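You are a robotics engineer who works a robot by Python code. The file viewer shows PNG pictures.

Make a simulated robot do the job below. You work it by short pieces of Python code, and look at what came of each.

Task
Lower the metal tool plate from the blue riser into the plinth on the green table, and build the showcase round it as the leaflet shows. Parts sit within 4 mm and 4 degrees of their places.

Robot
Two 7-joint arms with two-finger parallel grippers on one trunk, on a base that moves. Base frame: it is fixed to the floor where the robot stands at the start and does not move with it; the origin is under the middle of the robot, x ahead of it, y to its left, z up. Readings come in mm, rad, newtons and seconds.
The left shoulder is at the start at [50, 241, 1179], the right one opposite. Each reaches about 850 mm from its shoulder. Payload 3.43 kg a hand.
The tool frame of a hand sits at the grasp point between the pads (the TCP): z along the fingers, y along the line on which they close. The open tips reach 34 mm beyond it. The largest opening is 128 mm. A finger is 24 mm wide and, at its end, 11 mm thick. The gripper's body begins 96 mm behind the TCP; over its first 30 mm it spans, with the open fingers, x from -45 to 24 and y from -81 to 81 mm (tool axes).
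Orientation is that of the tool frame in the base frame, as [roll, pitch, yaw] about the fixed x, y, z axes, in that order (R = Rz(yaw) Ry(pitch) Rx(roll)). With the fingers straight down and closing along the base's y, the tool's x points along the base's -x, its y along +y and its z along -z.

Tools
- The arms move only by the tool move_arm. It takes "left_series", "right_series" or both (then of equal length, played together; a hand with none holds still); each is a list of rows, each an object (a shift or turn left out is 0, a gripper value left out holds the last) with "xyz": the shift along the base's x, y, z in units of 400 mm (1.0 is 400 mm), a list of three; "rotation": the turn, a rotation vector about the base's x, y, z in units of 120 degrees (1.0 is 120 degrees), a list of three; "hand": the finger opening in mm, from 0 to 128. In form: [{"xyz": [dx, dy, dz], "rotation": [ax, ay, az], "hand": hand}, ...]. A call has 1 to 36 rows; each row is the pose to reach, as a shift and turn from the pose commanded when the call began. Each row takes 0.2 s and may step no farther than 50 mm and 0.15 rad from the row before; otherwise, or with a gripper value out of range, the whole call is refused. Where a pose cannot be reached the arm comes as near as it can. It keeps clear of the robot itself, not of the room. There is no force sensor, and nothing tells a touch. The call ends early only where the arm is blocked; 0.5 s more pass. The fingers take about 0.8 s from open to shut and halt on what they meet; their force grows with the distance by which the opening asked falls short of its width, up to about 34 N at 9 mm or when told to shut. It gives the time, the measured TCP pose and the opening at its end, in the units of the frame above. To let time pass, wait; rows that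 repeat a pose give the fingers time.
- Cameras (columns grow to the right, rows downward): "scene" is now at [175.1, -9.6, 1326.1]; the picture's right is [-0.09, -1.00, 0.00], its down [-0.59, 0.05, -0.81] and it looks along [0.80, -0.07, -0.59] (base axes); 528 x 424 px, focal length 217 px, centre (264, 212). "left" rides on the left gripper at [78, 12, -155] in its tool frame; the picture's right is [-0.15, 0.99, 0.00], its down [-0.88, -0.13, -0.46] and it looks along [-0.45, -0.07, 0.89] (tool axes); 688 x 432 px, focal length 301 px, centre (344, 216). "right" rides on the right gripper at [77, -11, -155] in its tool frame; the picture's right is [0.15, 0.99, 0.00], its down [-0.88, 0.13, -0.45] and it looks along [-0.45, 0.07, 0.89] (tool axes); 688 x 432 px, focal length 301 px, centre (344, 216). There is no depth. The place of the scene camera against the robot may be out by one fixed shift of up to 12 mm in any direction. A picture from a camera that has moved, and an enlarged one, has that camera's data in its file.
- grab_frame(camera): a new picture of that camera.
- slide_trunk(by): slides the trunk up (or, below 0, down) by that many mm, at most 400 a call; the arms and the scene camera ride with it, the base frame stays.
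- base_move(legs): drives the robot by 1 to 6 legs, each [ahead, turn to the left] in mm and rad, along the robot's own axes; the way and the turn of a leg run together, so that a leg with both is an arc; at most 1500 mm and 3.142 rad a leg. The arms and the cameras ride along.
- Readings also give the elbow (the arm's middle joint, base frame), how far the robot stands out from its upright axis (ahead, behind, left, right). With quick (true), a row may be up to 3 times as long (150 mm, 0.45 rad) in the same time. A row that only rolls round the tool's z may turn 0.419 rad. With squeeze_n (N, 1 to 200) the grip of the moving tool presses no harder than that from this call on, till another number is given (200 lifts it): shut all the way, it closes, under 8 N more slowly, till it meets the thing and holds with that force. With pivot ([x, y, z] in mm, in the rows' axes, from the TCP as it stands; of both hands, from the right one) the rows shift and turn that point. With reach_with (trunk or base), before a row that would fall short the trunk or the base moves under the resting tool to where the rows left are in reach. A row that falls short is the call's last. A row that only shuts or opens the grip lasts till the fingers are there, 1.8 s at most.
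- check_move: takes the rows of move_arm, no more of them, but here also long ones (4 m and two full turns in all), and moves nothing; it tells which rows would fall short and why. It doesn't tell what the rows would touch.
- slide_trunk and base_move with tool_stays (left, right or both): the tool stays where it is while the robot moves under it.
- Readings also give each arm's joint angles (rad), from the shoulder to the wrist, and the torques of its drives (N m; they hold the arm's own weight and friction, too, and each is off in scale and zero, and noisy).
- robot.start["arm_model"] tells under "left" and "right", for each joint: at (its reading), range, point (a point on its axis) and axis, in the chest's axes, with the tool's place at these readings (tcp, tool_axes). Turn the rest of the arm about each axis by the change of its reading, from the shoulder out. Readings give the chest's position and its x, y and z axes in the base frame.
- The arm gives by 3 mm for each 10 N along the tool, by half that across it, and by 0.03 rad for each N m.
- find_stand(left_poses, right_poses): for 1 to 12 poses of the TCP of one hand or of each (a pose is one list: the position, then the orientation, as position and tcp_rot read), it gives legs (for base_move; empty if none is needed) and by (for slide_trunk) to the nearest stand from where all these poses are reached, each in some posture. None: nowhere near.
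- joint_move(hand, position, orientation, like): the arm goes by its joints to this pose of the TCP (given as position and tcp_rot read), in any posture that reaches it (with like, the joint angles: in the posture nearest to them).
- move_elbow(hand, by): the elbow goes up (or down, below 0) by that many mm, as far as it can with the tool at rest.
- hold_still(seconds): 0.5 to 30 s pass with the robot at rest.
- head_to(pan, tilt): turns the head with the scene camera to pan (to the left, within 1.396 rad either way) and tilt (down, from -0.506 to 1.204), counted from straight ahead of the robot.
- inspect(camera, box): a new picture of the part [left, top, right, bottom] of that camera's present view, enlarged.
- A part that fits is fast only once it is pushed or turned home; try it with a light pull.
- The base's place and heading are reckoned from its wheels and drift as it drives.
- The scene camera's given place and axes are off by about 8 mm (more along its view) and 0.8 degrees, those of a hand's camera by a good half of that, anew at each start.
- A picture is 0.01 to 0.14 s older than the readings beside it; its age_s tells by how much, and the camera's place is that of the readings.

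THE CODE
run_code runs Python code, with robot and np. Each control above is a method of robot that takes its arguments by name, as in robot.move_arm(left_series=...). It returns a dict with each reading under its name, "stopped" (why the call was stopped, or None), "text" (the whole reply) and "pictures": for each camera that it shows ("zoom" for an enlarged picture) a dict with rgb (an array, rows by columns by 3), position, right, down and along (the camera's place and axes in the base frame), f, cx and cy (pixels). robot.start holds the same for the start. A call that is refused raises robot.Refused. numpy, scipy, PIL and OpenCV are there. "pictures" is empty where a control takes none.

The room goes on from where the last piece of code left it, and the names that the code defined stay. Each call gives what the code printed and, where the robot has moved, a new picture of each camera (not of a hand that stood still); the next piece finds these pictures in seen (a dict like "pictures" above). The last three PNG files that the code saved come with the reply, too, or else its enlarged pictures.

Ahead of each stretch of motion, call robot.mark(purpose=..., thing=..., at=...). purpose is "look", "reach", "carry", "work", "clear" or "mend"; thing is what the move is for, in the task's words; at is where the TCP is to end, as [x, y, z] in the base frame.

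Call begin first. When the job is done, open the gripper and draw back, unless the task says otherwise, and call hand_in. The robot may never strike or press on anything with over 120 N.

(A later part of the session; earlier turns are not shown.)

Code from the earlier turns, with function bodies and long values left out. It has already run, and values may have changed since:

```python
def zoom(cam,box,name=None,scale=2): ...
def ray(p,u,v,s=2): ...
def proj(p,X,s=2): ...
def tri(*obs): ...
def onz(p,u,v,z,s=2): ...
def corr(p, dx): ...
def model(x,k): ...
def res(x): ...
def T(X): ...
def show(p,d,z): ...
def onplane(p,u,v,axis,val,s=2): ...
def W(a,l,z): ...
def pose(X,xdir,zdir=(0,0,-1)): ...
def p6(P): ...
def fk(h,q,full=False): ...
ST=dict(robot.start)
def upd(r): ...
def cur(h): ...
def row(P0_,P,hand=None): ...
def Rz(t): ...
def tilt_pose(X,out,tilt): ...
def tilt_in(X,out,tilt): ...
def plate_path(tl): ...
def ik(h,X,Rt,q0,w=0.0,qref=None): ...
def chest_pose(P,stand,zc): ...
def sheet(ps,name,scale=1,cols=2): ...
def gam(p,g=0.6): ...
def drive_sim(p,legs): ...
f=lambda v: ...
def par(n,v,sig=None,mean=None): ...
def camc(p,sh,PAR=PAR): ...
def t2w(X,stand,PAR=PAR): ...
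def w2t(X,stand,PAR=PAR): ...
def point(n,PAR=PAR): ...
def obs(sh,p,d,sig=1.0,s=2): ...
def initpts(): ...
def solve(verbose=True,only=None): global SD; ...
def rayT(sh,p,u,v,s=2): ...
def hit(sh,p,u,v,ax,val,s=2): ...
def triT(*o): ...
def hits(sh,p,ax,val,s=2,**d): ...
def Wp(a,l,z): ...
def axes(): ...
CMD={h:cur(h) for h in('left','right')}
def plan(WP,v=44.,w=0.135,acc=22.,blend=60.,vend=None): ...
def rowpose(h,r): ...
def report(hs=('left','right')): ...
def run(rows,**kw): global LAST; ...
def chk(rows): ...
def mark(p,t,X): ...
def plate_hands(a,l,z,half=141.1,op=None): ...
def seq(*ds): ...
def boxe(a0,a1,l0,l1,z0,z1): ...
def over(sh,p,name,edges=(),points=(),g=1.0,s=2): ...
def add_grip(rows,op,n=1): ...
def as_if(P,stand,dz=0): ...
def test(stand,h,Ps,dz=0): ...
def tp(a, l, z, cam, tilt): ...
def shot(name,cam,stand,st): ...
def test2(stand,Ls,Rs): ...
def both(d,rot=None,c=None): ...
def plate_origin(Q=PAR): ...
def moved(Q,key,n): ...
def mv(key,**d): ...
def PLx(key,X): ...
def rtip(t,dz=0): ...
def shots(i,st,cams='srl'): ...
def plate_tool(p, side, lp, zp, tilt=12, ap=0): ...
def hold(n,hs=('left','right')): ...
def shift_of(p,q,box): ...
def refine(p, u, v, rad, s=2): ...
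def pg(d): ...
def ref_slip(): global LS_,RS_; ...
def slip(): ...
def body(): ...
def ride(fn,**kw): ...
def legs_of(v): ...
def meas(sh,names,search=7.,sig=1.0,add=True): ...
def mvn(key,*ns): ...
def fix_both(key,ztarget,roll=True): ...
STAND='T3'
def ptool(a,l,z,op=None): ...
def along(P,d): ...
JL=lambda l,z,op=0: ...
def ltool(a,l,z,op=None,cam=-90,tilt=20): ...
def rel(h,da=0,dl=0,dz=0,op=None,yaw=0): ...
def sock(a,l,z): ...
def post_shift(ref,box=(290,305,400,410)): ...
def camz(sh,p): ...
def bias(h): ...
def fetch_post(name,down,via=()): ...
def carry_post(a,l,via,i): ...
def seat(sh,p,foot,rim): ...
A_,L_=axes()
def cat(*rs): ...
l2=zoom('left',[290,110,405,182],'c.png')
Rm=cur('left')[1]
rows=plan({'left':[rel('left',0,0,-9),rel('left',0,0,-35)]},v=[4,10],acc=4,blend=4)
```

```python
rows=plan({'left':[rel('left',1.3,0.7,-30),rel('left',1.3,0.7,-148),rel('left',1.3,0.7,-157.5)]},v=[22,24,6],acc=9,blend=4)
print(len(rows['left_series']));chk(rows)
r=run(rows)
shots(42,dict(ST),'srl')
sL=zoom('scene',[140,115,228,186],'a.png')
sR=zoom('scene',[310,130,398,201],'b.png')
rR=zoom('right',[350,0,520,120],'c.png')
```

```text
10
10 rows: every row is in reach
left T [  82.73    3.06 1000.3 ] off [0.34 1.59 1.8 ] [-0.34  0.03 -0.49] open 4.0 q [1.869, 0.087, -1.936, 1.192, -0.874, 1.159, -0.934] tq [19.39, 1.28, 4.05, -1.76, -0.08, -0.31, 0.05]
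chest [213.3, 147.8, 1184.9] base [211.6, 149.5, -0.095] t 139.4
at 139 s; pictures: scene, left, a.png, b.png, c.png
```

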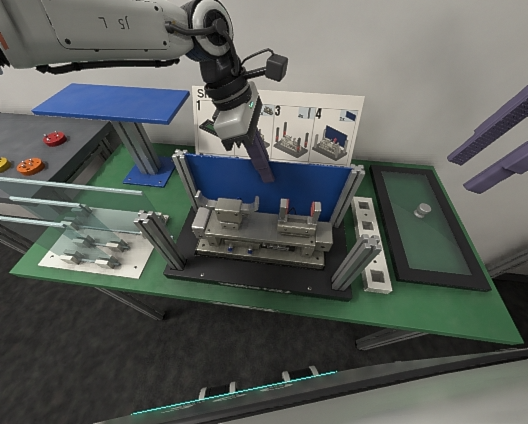

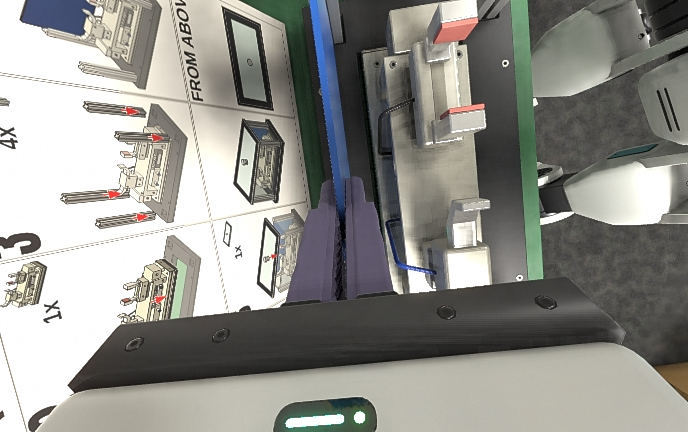

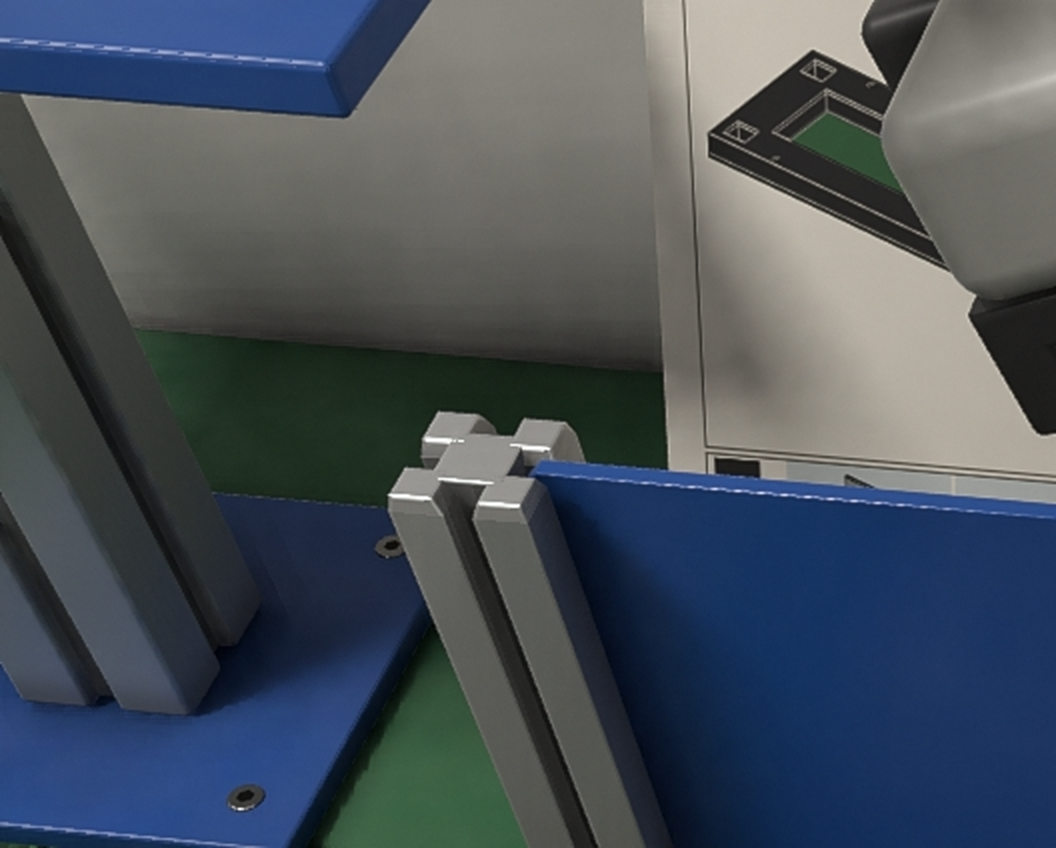

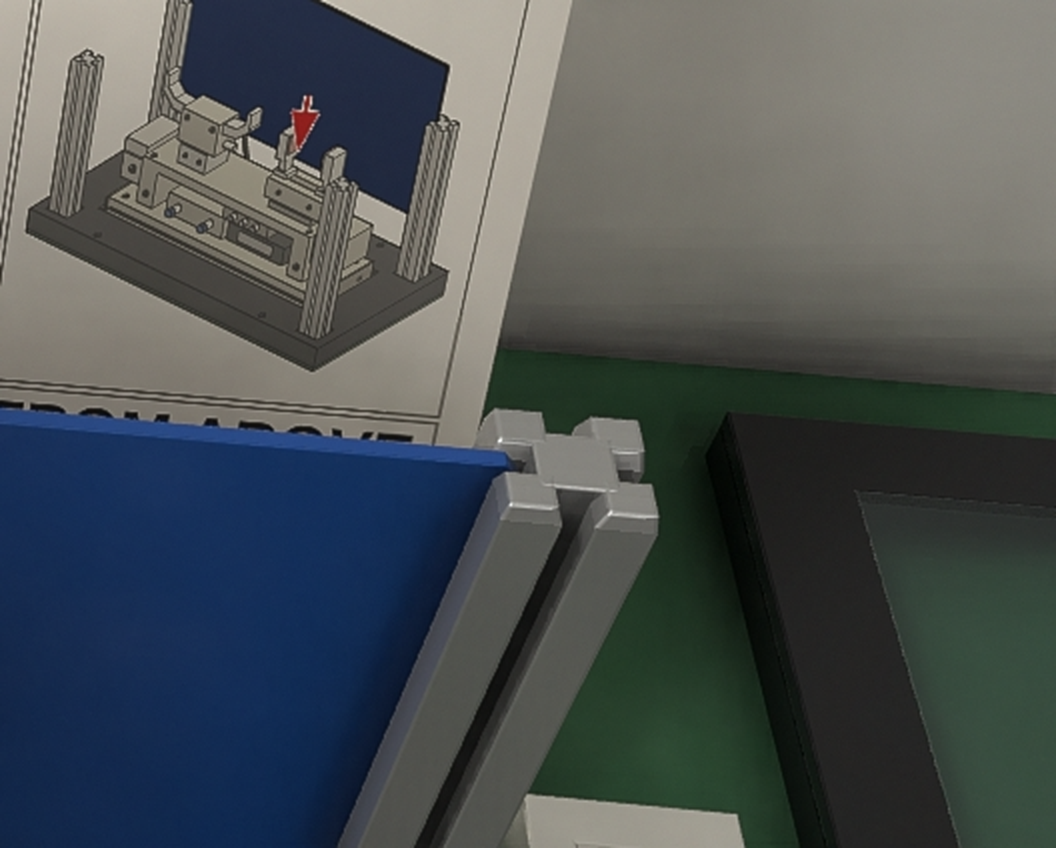

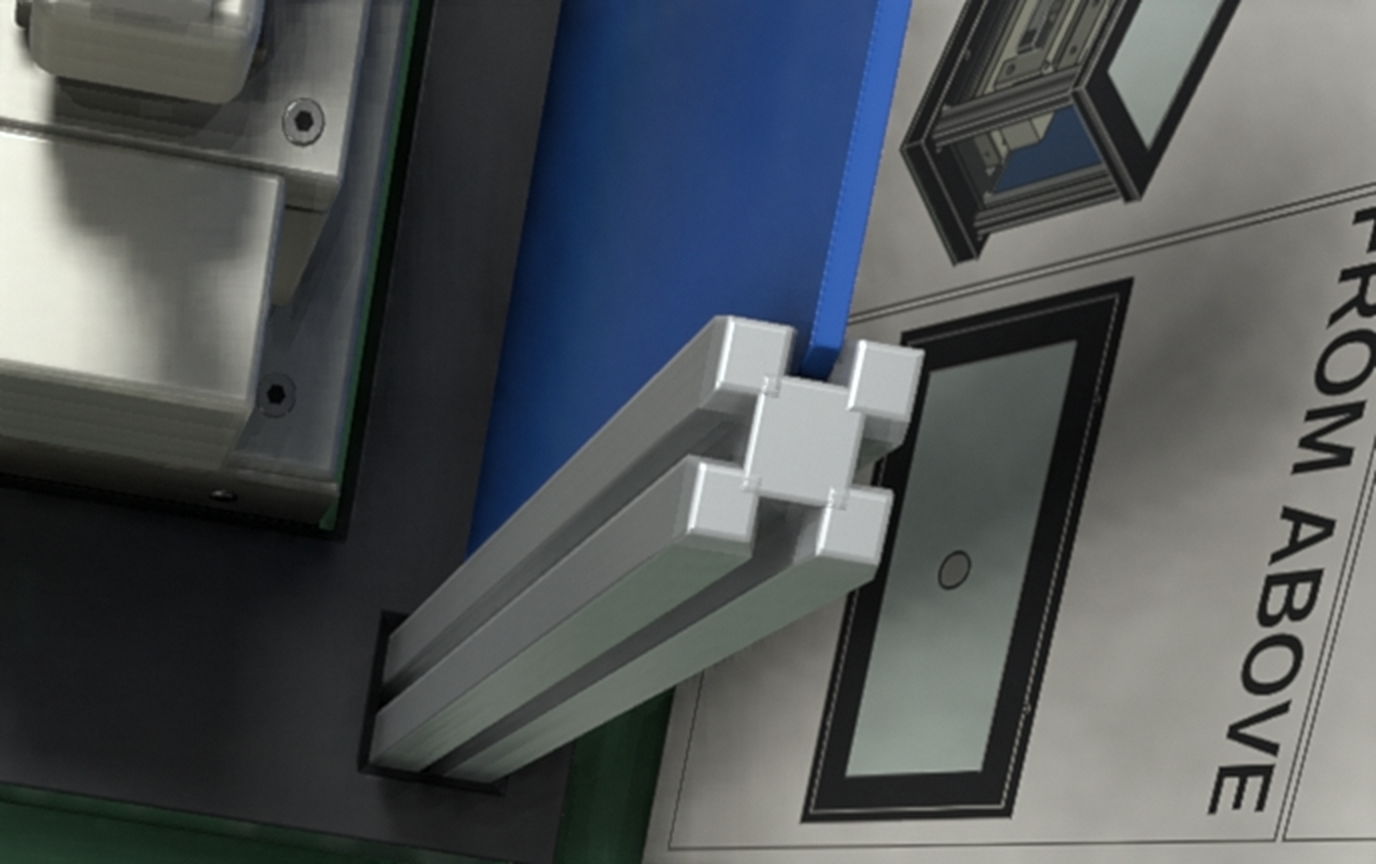

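```python
mark('clear','blue back pane',Wp(82,10,1075))
run({'left_series':[{'hand':26.}]})
mark('reach','long clear front pane',Wp(-5,407,975.5))
rows=plan({'left':[ltool(82,8,1092,26),ltool(-8,400,1092,26),ltool(-8,407,1020,26),ltool(-5,407,975.5,26)]},v=[36,46,36,20],acc=18,blend=[30,45,20])
print(len(rows['left_series']));chk(rows)
r=run(rows)
shots(43,dict(ST),'srl')
p_l=zoom('left',[0,0,688,432],'a.png')
p_s=zoom('scene',[0,100,264,312],'b.png')
```

```text
left T [ 83.58   3.08 996.9 ] off [ 1.19  1.61 -1.6 ] [-0.34  0.14 -0.53] open 26.0 q [1.866, 0.087, -1.937, 1.192, -0.876, 1.155, -0.934] tq [21.94, 2.0, 5.02, -1.61, 0.24, -0.18, -0.05]
chest [213.6, 147.7, 1184.8] base [211.6, 149.5, -0.095] t 140.3
17
17 rows: every row is in reach
left T [ -6.23 406.28 973.2 ] off [-1.23 -0.72 -2.3 ] [-0.4   0.14 -0.1 ] open 26.0 q [1.848, 0.876, -2.028, 1.154, -0.953, 1.461, -1.684] tq [18.4, -1.84, 4.89, -0.63, 0.21, -0.02, 0.1]
chest [213.1, 148.3, 1183.8] base [211.6, 149.5, -0.095] t 144.1
at 144 s; pictures: scene, left, a.png, b.png
```

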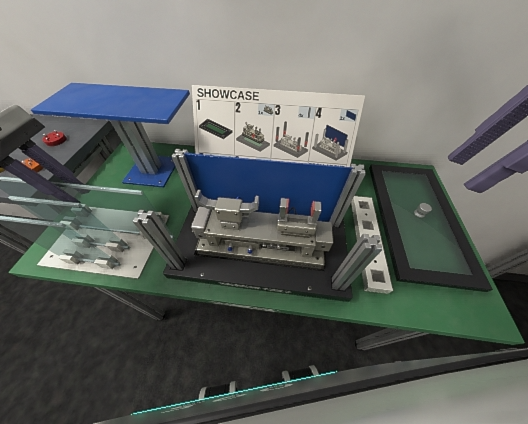

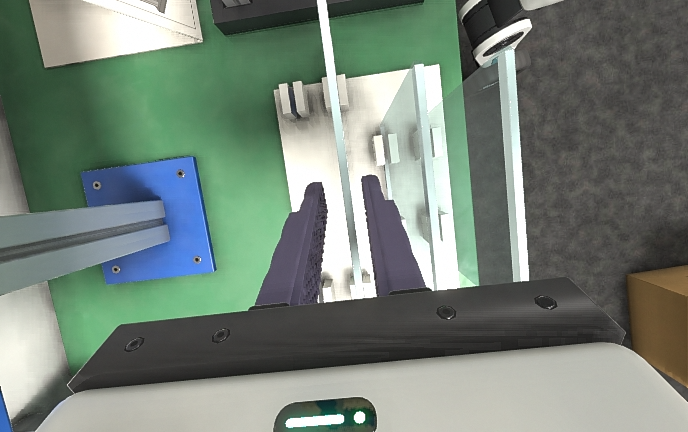

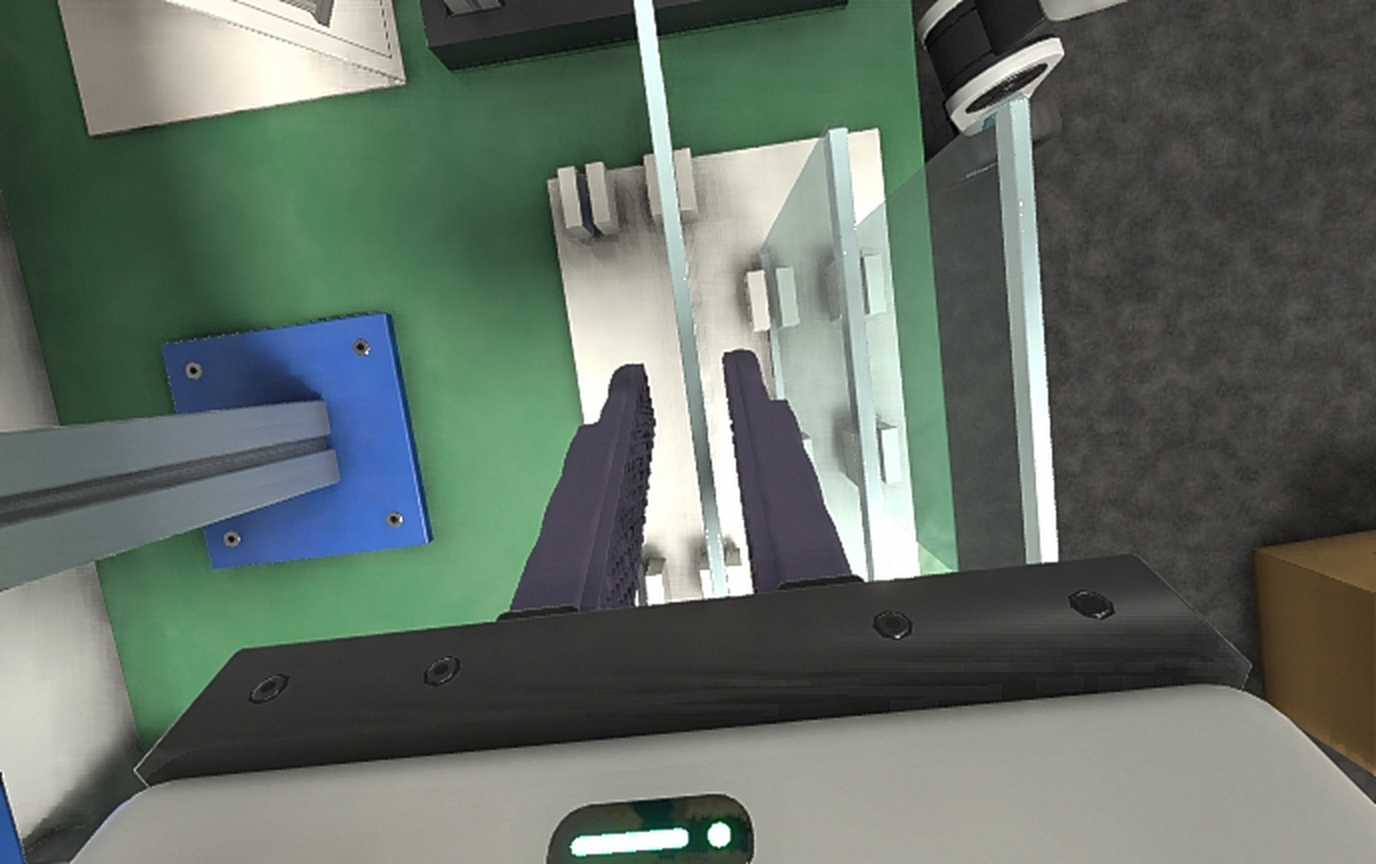

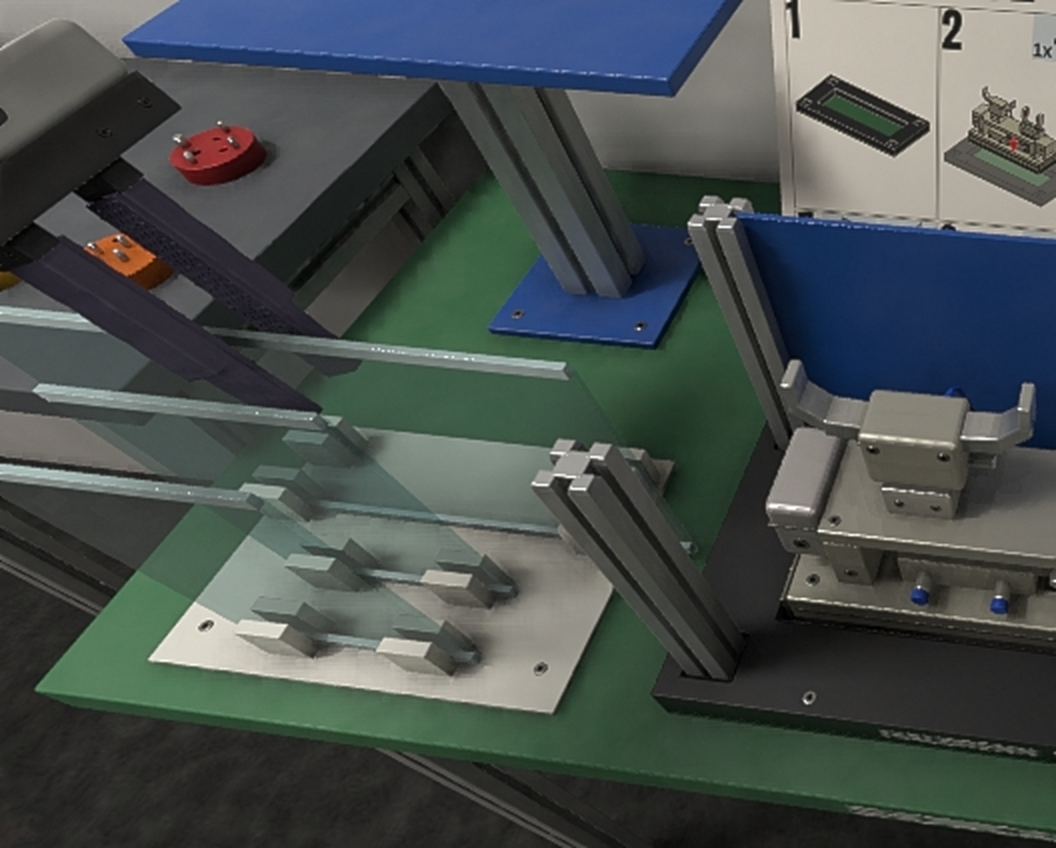

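```python
d=A_*1.0/400
r=run({'left_series':[{'xyz':[float(x) for x in d],'hand':0.},{'xyz':[float(x) for x in d],'hand':0.},{'xyz':[float(x) for x in d],'hand':0.}]})
TCPpick=w2t(cur('left')[0],STAND)
assert 2.5<ST['left_gripper_width']<6.5
mark('carry','long clear front pane',Wp(-82,1,997))
def yawed(P,deg): return (P[0],Rz(np.radians(deg))@P[1])+tuple(P[2:])
rows=plan({'left':[ltool(-4.3,407,1035),ltool(-4.3,350,1202),yawed(ltool(-50,120,1204),.2),yawed(ltool(-82,-0.3,1194),.35)]},v=[22,36,40,26],acc=14,blend=[25,50,60])
print(len(rows['left_series']));chk(rows)
r=run(rows)
Rm=cur('left')[1]; print('closing axis in table', Rm[:,1]@A_, Rm[:,1]@L_, Rm[2,1])
shots(44,dict(ST),'srl')
sL=zoom('scene',[105,180,193,251],'a.png')
sR=zoom('scene',[328,205,416,276],'b.png')
rR=zoom('right',[190,0,305,72],'c.png')
```

```text
left T [ -4.78 407.51 973.1 ] off [-0.78  0.51 -2.4 ] [-0.4   0.03 -0.06] open 4.0 q [1.847, 0.873, -2.026, 1.15, -0.953, 1.461, -1.686] tq [19.52, -2.18, 4.83, -0.81, 0.39, 0.11, 0.0]
chest [213.2, 148.3, 1183.8] base [211.6, 149.5, -0.095] t 145.3
20
20 rows: every row is in reach
left T [ -81.44    0.96 1194.8 ] off [0.56 1.26 0.8 ] [-0.17  0.14 -0.34] open 4.0 q [2.37, 0.365, -1.768, 1.698, -0.623, 1.309, -0.614] tq [14.85, 2.39, 5.07, -3.29, 0.26, -0.46, 0.0]
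chest [213.3, 148.3, 1183.6] base [211.6, 149.5, -0.095] t 149.8
closing axis in table -0.9999970271467594 -0.00015128639509966378 0.0024336824094279286
at 150 s; pictures: scene, left, a.png, b.png, c.png
```

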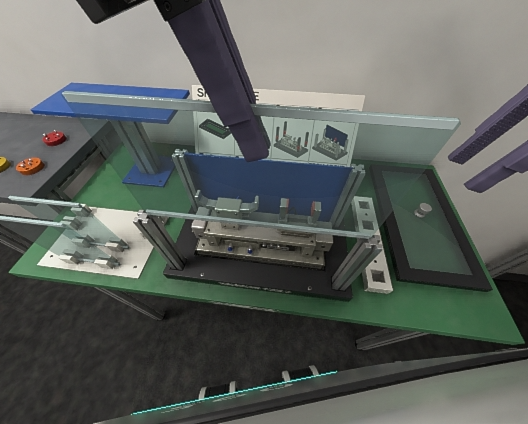

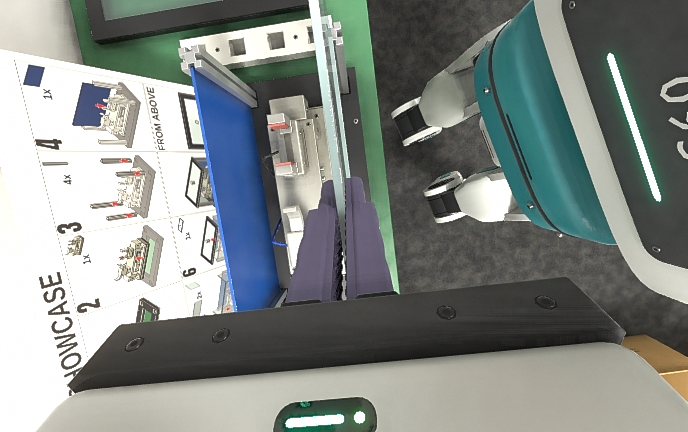

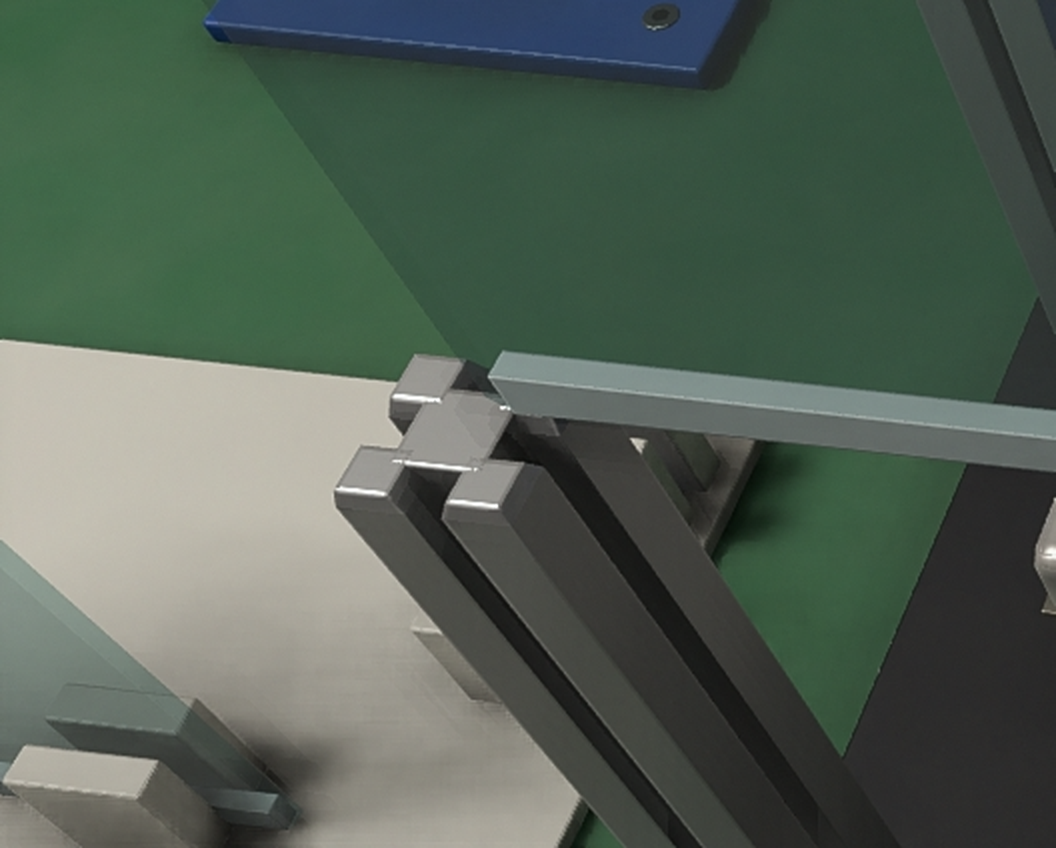

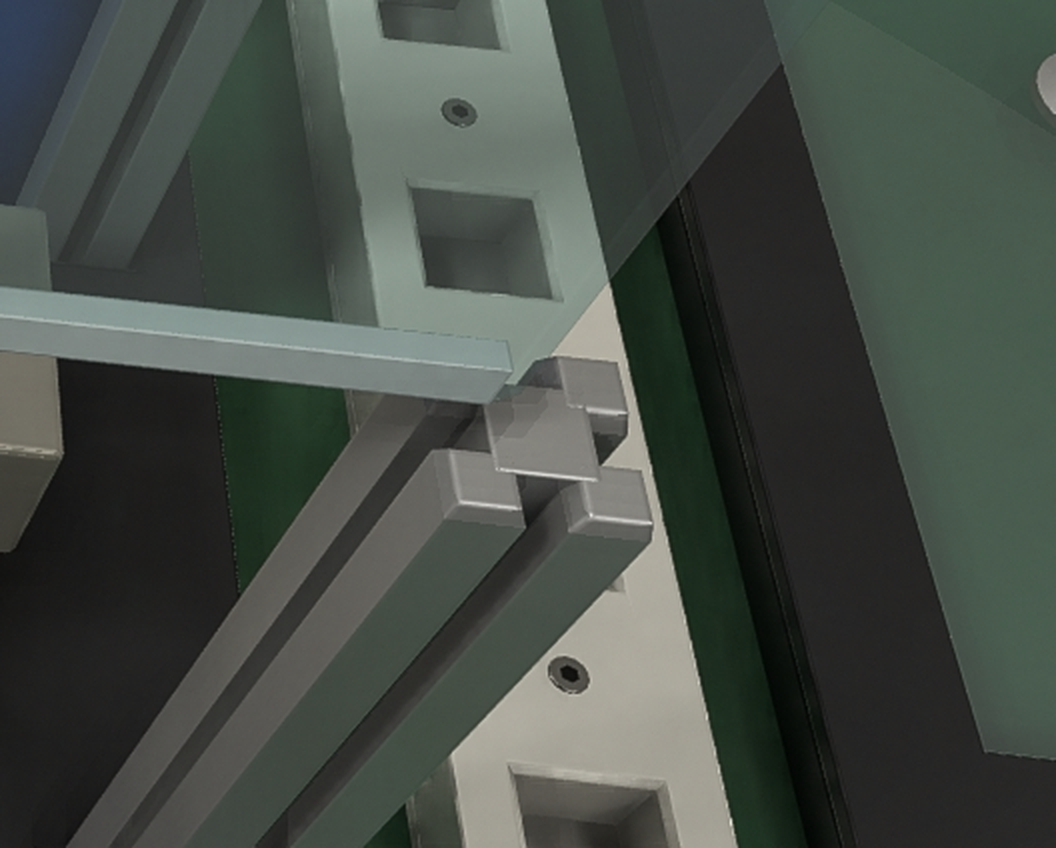

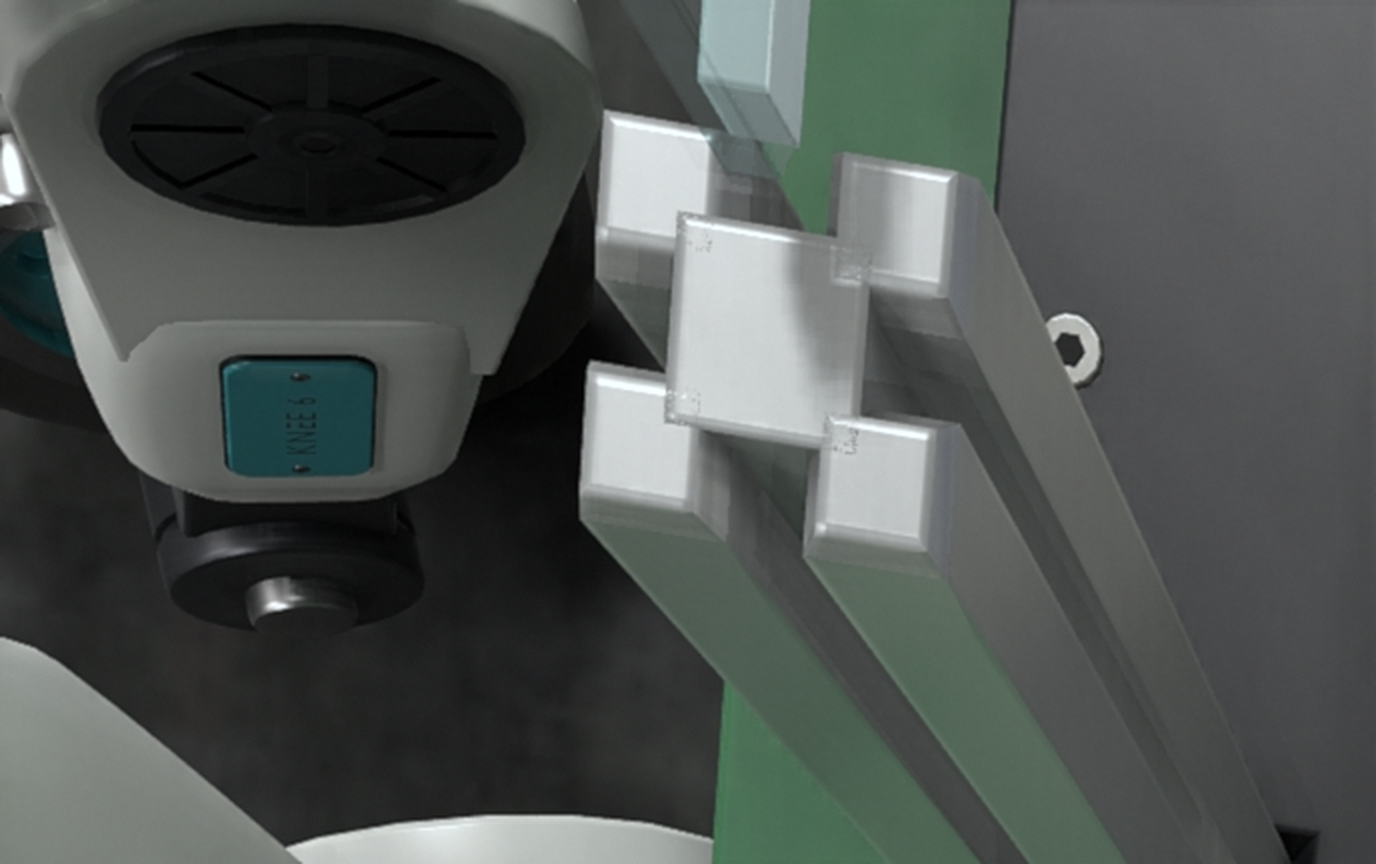

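```python
t=meas('s44',['sFL','sFR'])+meas('l44',['sFR','hF','hB'])+meas('r44',['sBR','hF','hB'])
solve(False)
print('strip top front',triT(('r44',rR,697,78),('s44',sR,512,371)))
print('strip top back',triT(('r44',rR,768,90),('s44',sR,509,343)))
print('strip bot front',triT(('r44',rR,727,135),('s44',sR,491,403)))
print('core FL',triT(('r44',rR,678,211),('s44',sR,497,471)))
print('core FR',triT(('r44',rR,666,421),('s44',sR,598,481)))
hits('r44',rR,'z',1017.5,cFL=(678,211),cFR=(666,421),cBL=(872,243),cBR=(858,455))
hits('s44',sR,'z',1017.5,cFL=(497,471),cFR=(598,481),cBR=(581,394))
hits('s44',sL,'z',1017.5,cFL=(393,461),cFR=(478,469),cBR=(522,398),cBL=(441,391))
for z in (1026,1027,1028):
    hits('s44',sL,'z',z,bf=(513,414),bf2=(1055,472))
    hits('s44',sR,'z',z,bf=(491,403),bf2=(1,350))
```

```text
s44 sFL shift mm [-0.56  0.47] score 1.05 
s44 sFR shift mm [-0.56  0.63] score 1.05 
l44 sFR shift mm [ 0.3  -0.04] score 0.97 
l44 hF shift mm [ 0.4  -0.06] score 1.04 
l44 hB shift mm [0.43 0.01] score 1.15 
r44 sBR shift mm [6.82 3.23] score 0.01 REJECTED
r44 hF shift mm [-0.39  0.66] score 0.98 
r44 hB shift mm [-0.5   0.66] score 1.09 
strip top front (array([ -83.22, -173.05, 1031.56]), array([0.11, 0.11]))
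strip top back (array([ -78.98, -173.2 , 1031.53]), array([0.14, 0.14]))
strip bot front (array([ -83.31, -173.33, 1024.13]), array([0.08, 0.08]))
core FL (array([ -88.4 , -175.88, 1016.82]), array([0.09, 0.09]))
core FR (array([ -88.2 , -188.45, 1016.54]), array([0.13, 0.13]))
   cFL [ -88.14 -176.05 1017.5 ]
   cFR [ -87.99 -188.83 1017.5 ]
   cBL [ -75.3  -175.95 1017.5 ]
   cBR [ -75.13 -188.92 1017.5 ]
   cFL [ -88.88 -175.62 1017.5 ]
   cFR [ -88.7  -187.86 1017.5 ]
   cBR [ -76.13 -188.05 1017.5 ]
   cFL [ -88.66  187.92 1017.5 ]
   cFR [ -88.44  175.96 1017.5 ]
   cBR [ -76.32  175.41 1017.5 ]
   cBL [ -76.61  187.   1017.5 ]
   bf [ -84.58  169.04 1026.  ]
   bf2 [ -84.4    94.69 1026.  ]
   bf [ -84.47 -172.38 1026.  ]
   bf2 [ -84.54 -112.89 1026.  ]
   bf [ -85.23  168.29 1027.  ]
   bf2 [ -85.05   94.21 1027.  ]
   bf [ -85.12 -171.9  1027.  ]
   bf2 [ -85.19 -112.62 1027.  ]
   bf [ -85.87  167.54 1028.  ]
   bf2 [ -85.7    93.73 1028.  ]
   bf [ -85.77 -171.42 1028.  ]
   bf2 [ -85.83 -112.36 1028.  ]
at 150 s; pictures: 601_zoom.png, 602_zoom.png, 603_zoom.png
```

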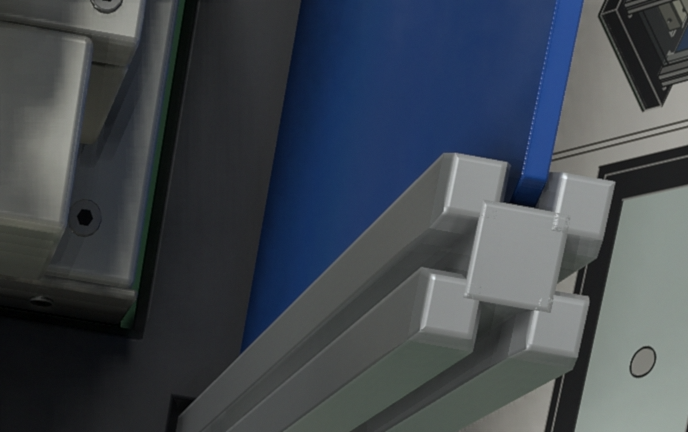

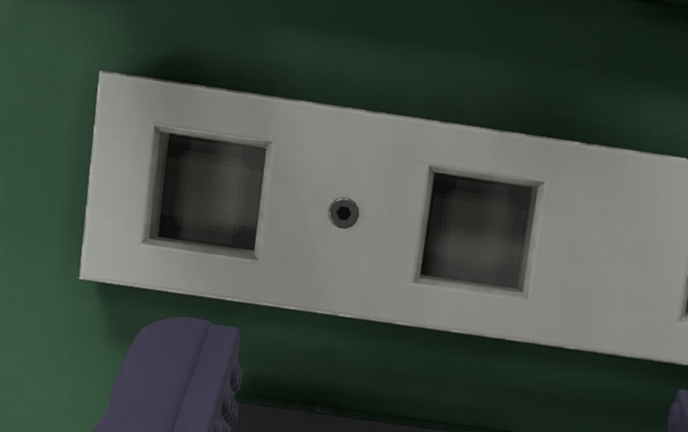

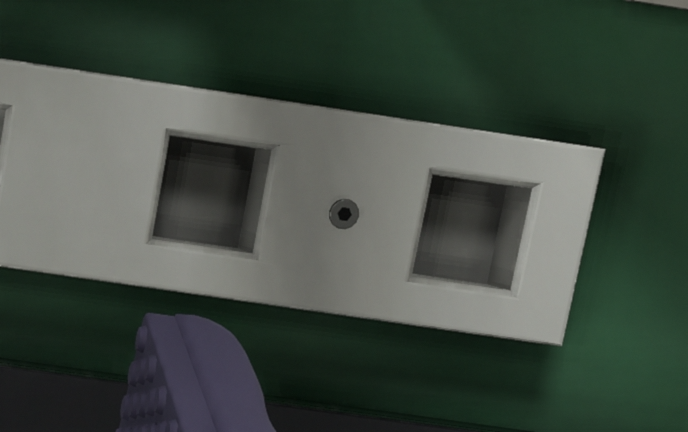

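```python
rows=plan({'left':[rel('left',-0.5,1.7,-3.5),rel('left',-0.3,1.9,-15),rel('left',0,1.9,-42)]},v=[3,4,10],acc=4,blend=2)
print(len(rows['left_series']))
r=run(rows)
sL=zoom('scene',[105,180,193,251],'a.png')
sR=zoom('scene',[328,205,416,276],'b.png')
rR=zoom('right',[190,0,305,72],'c.png')
```

```text
8
left T [ -82.78    2.4  1151.2 ] off [-0.8   0.86 -0.8 ] [-0.11  0.09 -0.32] open 4.0 q [2.33, 0.382, -1.822, 1.798, -0.677, 1.197, -0.606] tq [15.45, 2.65, 5.05, -3.07, 0.22, -0.36, 0.02]
chest [212.1, 148.2, 1183.4] base [211.6, 149.5, -0.095] t 151.7
at 152 s; pictures: scene, left, a.png, b.png, c.png
```

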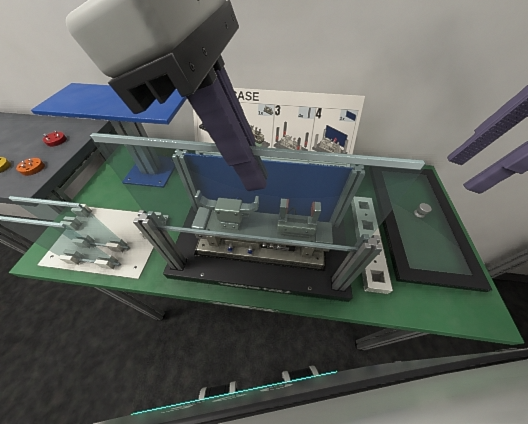

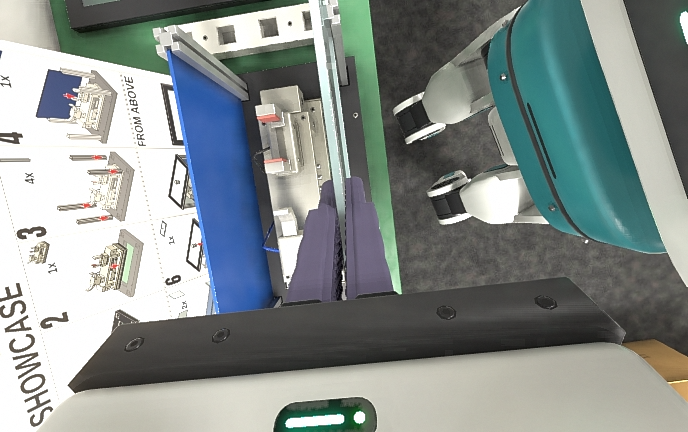

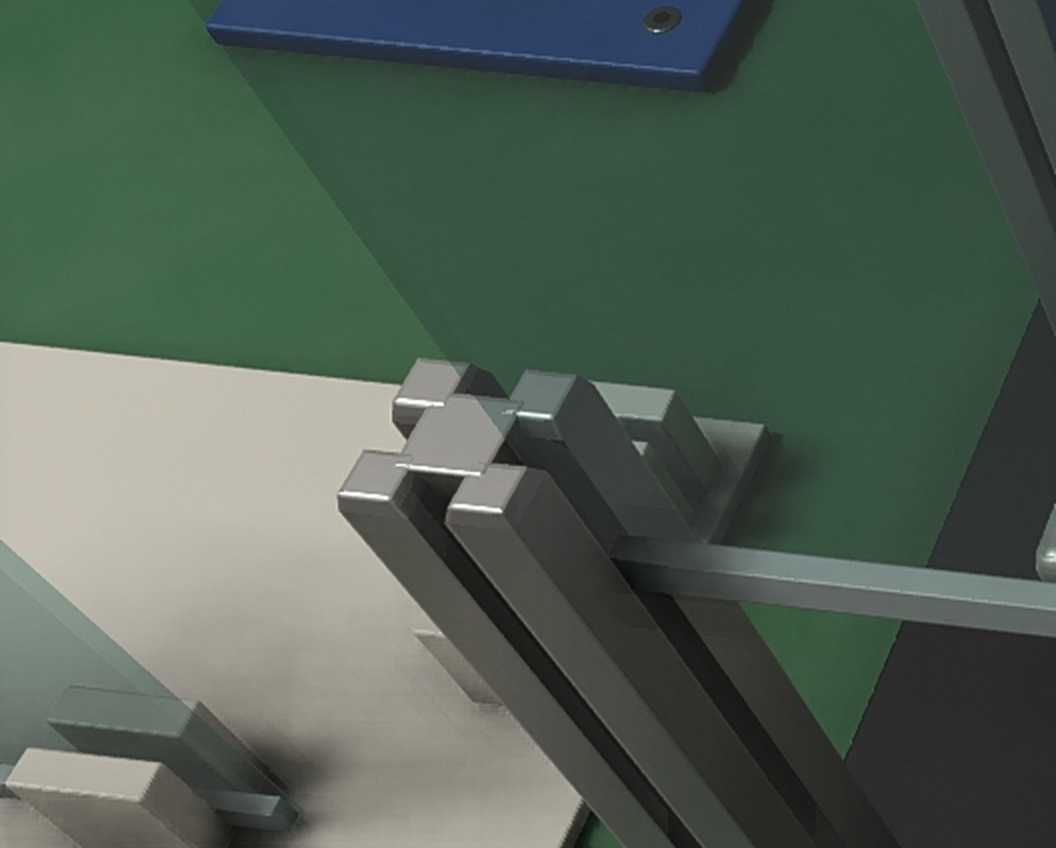

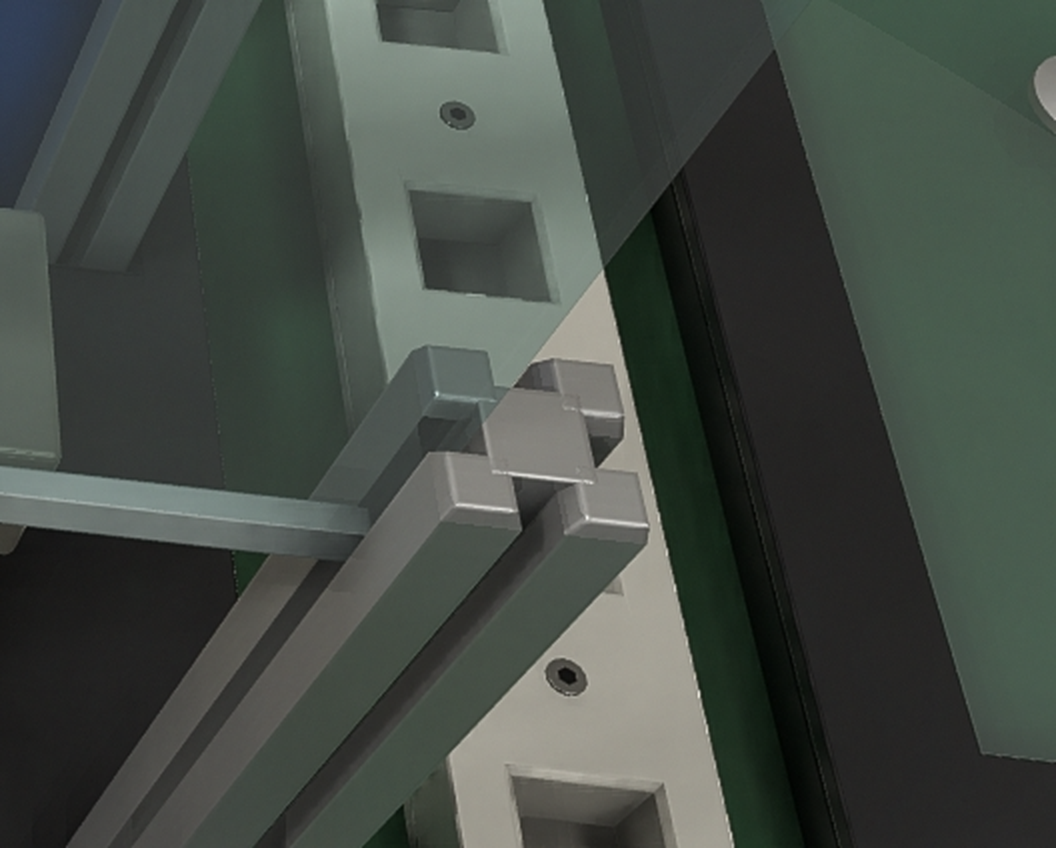

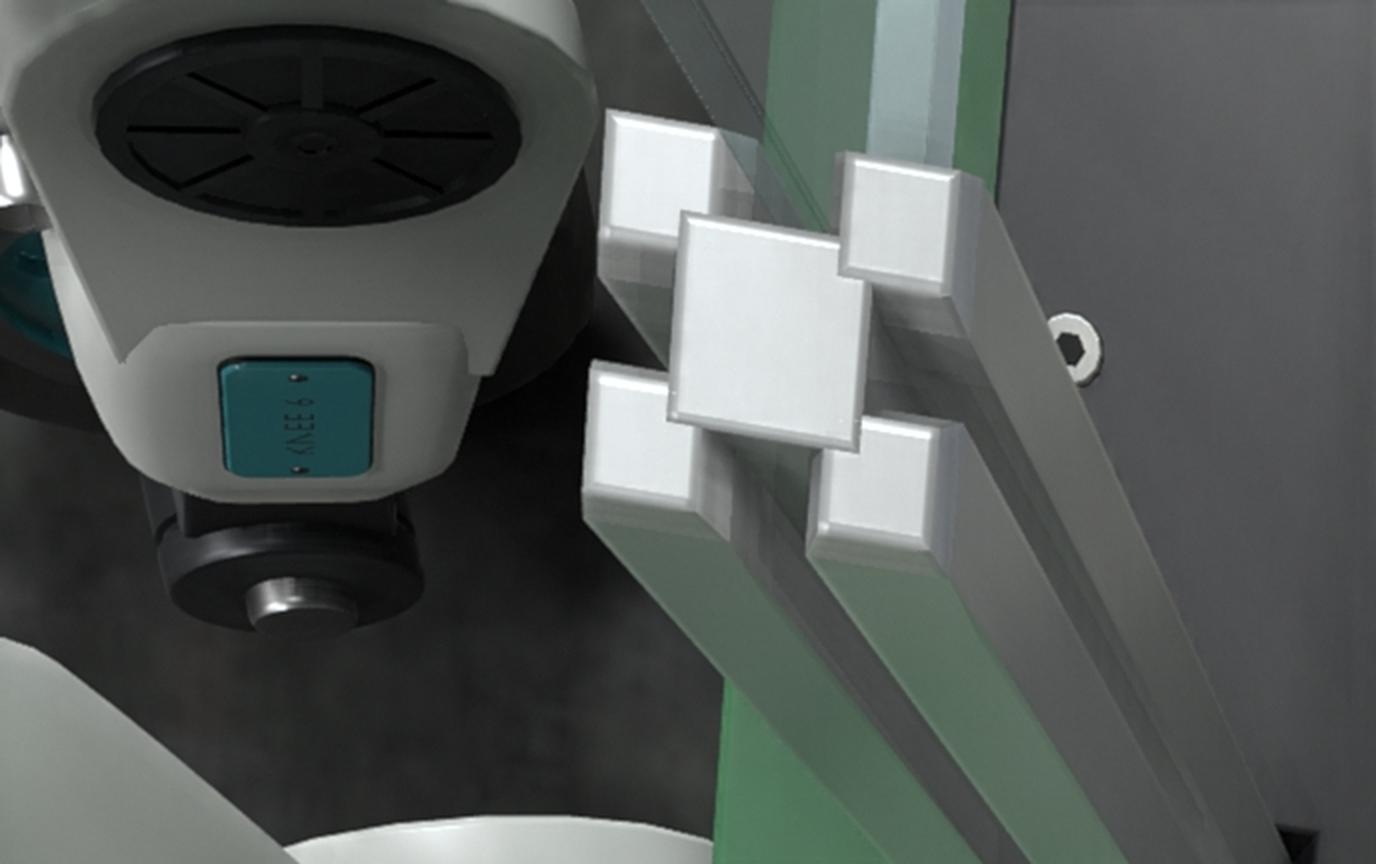

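```python
rows=plan({'left':[rel('left',0.4,0,-30),rel('left',0.4,0,-145),rel('left',0.4,0,-154.5)]},v=[22,24,6],acc=9,blend=4)
print(len(rows['left_series']));chk(rows)
r=run(rows)
shots(45,dict(ST),'srl')
sL=zoom('scene',[105,180,193,251],'a.png')
sR=zoom('scene',[328,205,416,276],'b.png')
rR=zoom('right',[200,0,370,120],'c.png')
```

```text
10
10 rows: every row is in reach
left T [-81.22   2.28 999.  ] off [0.36 0.73 1.5 ] [-0.34  0.14 -0.28] open 4.0 q [2.145, 0.332, -2.051, 1.983, -0.937, 0.826, -0.548] tq [14.22, 2.22, 4.11, -1.25, -0.17, -0.48, -0.1]
chest [212.6, 148.5, 1183.2] base [211.6, 149.5, -0.095] t 154.0
at 154 s; pictures: scene, left, a.png, b.png, c.png
```

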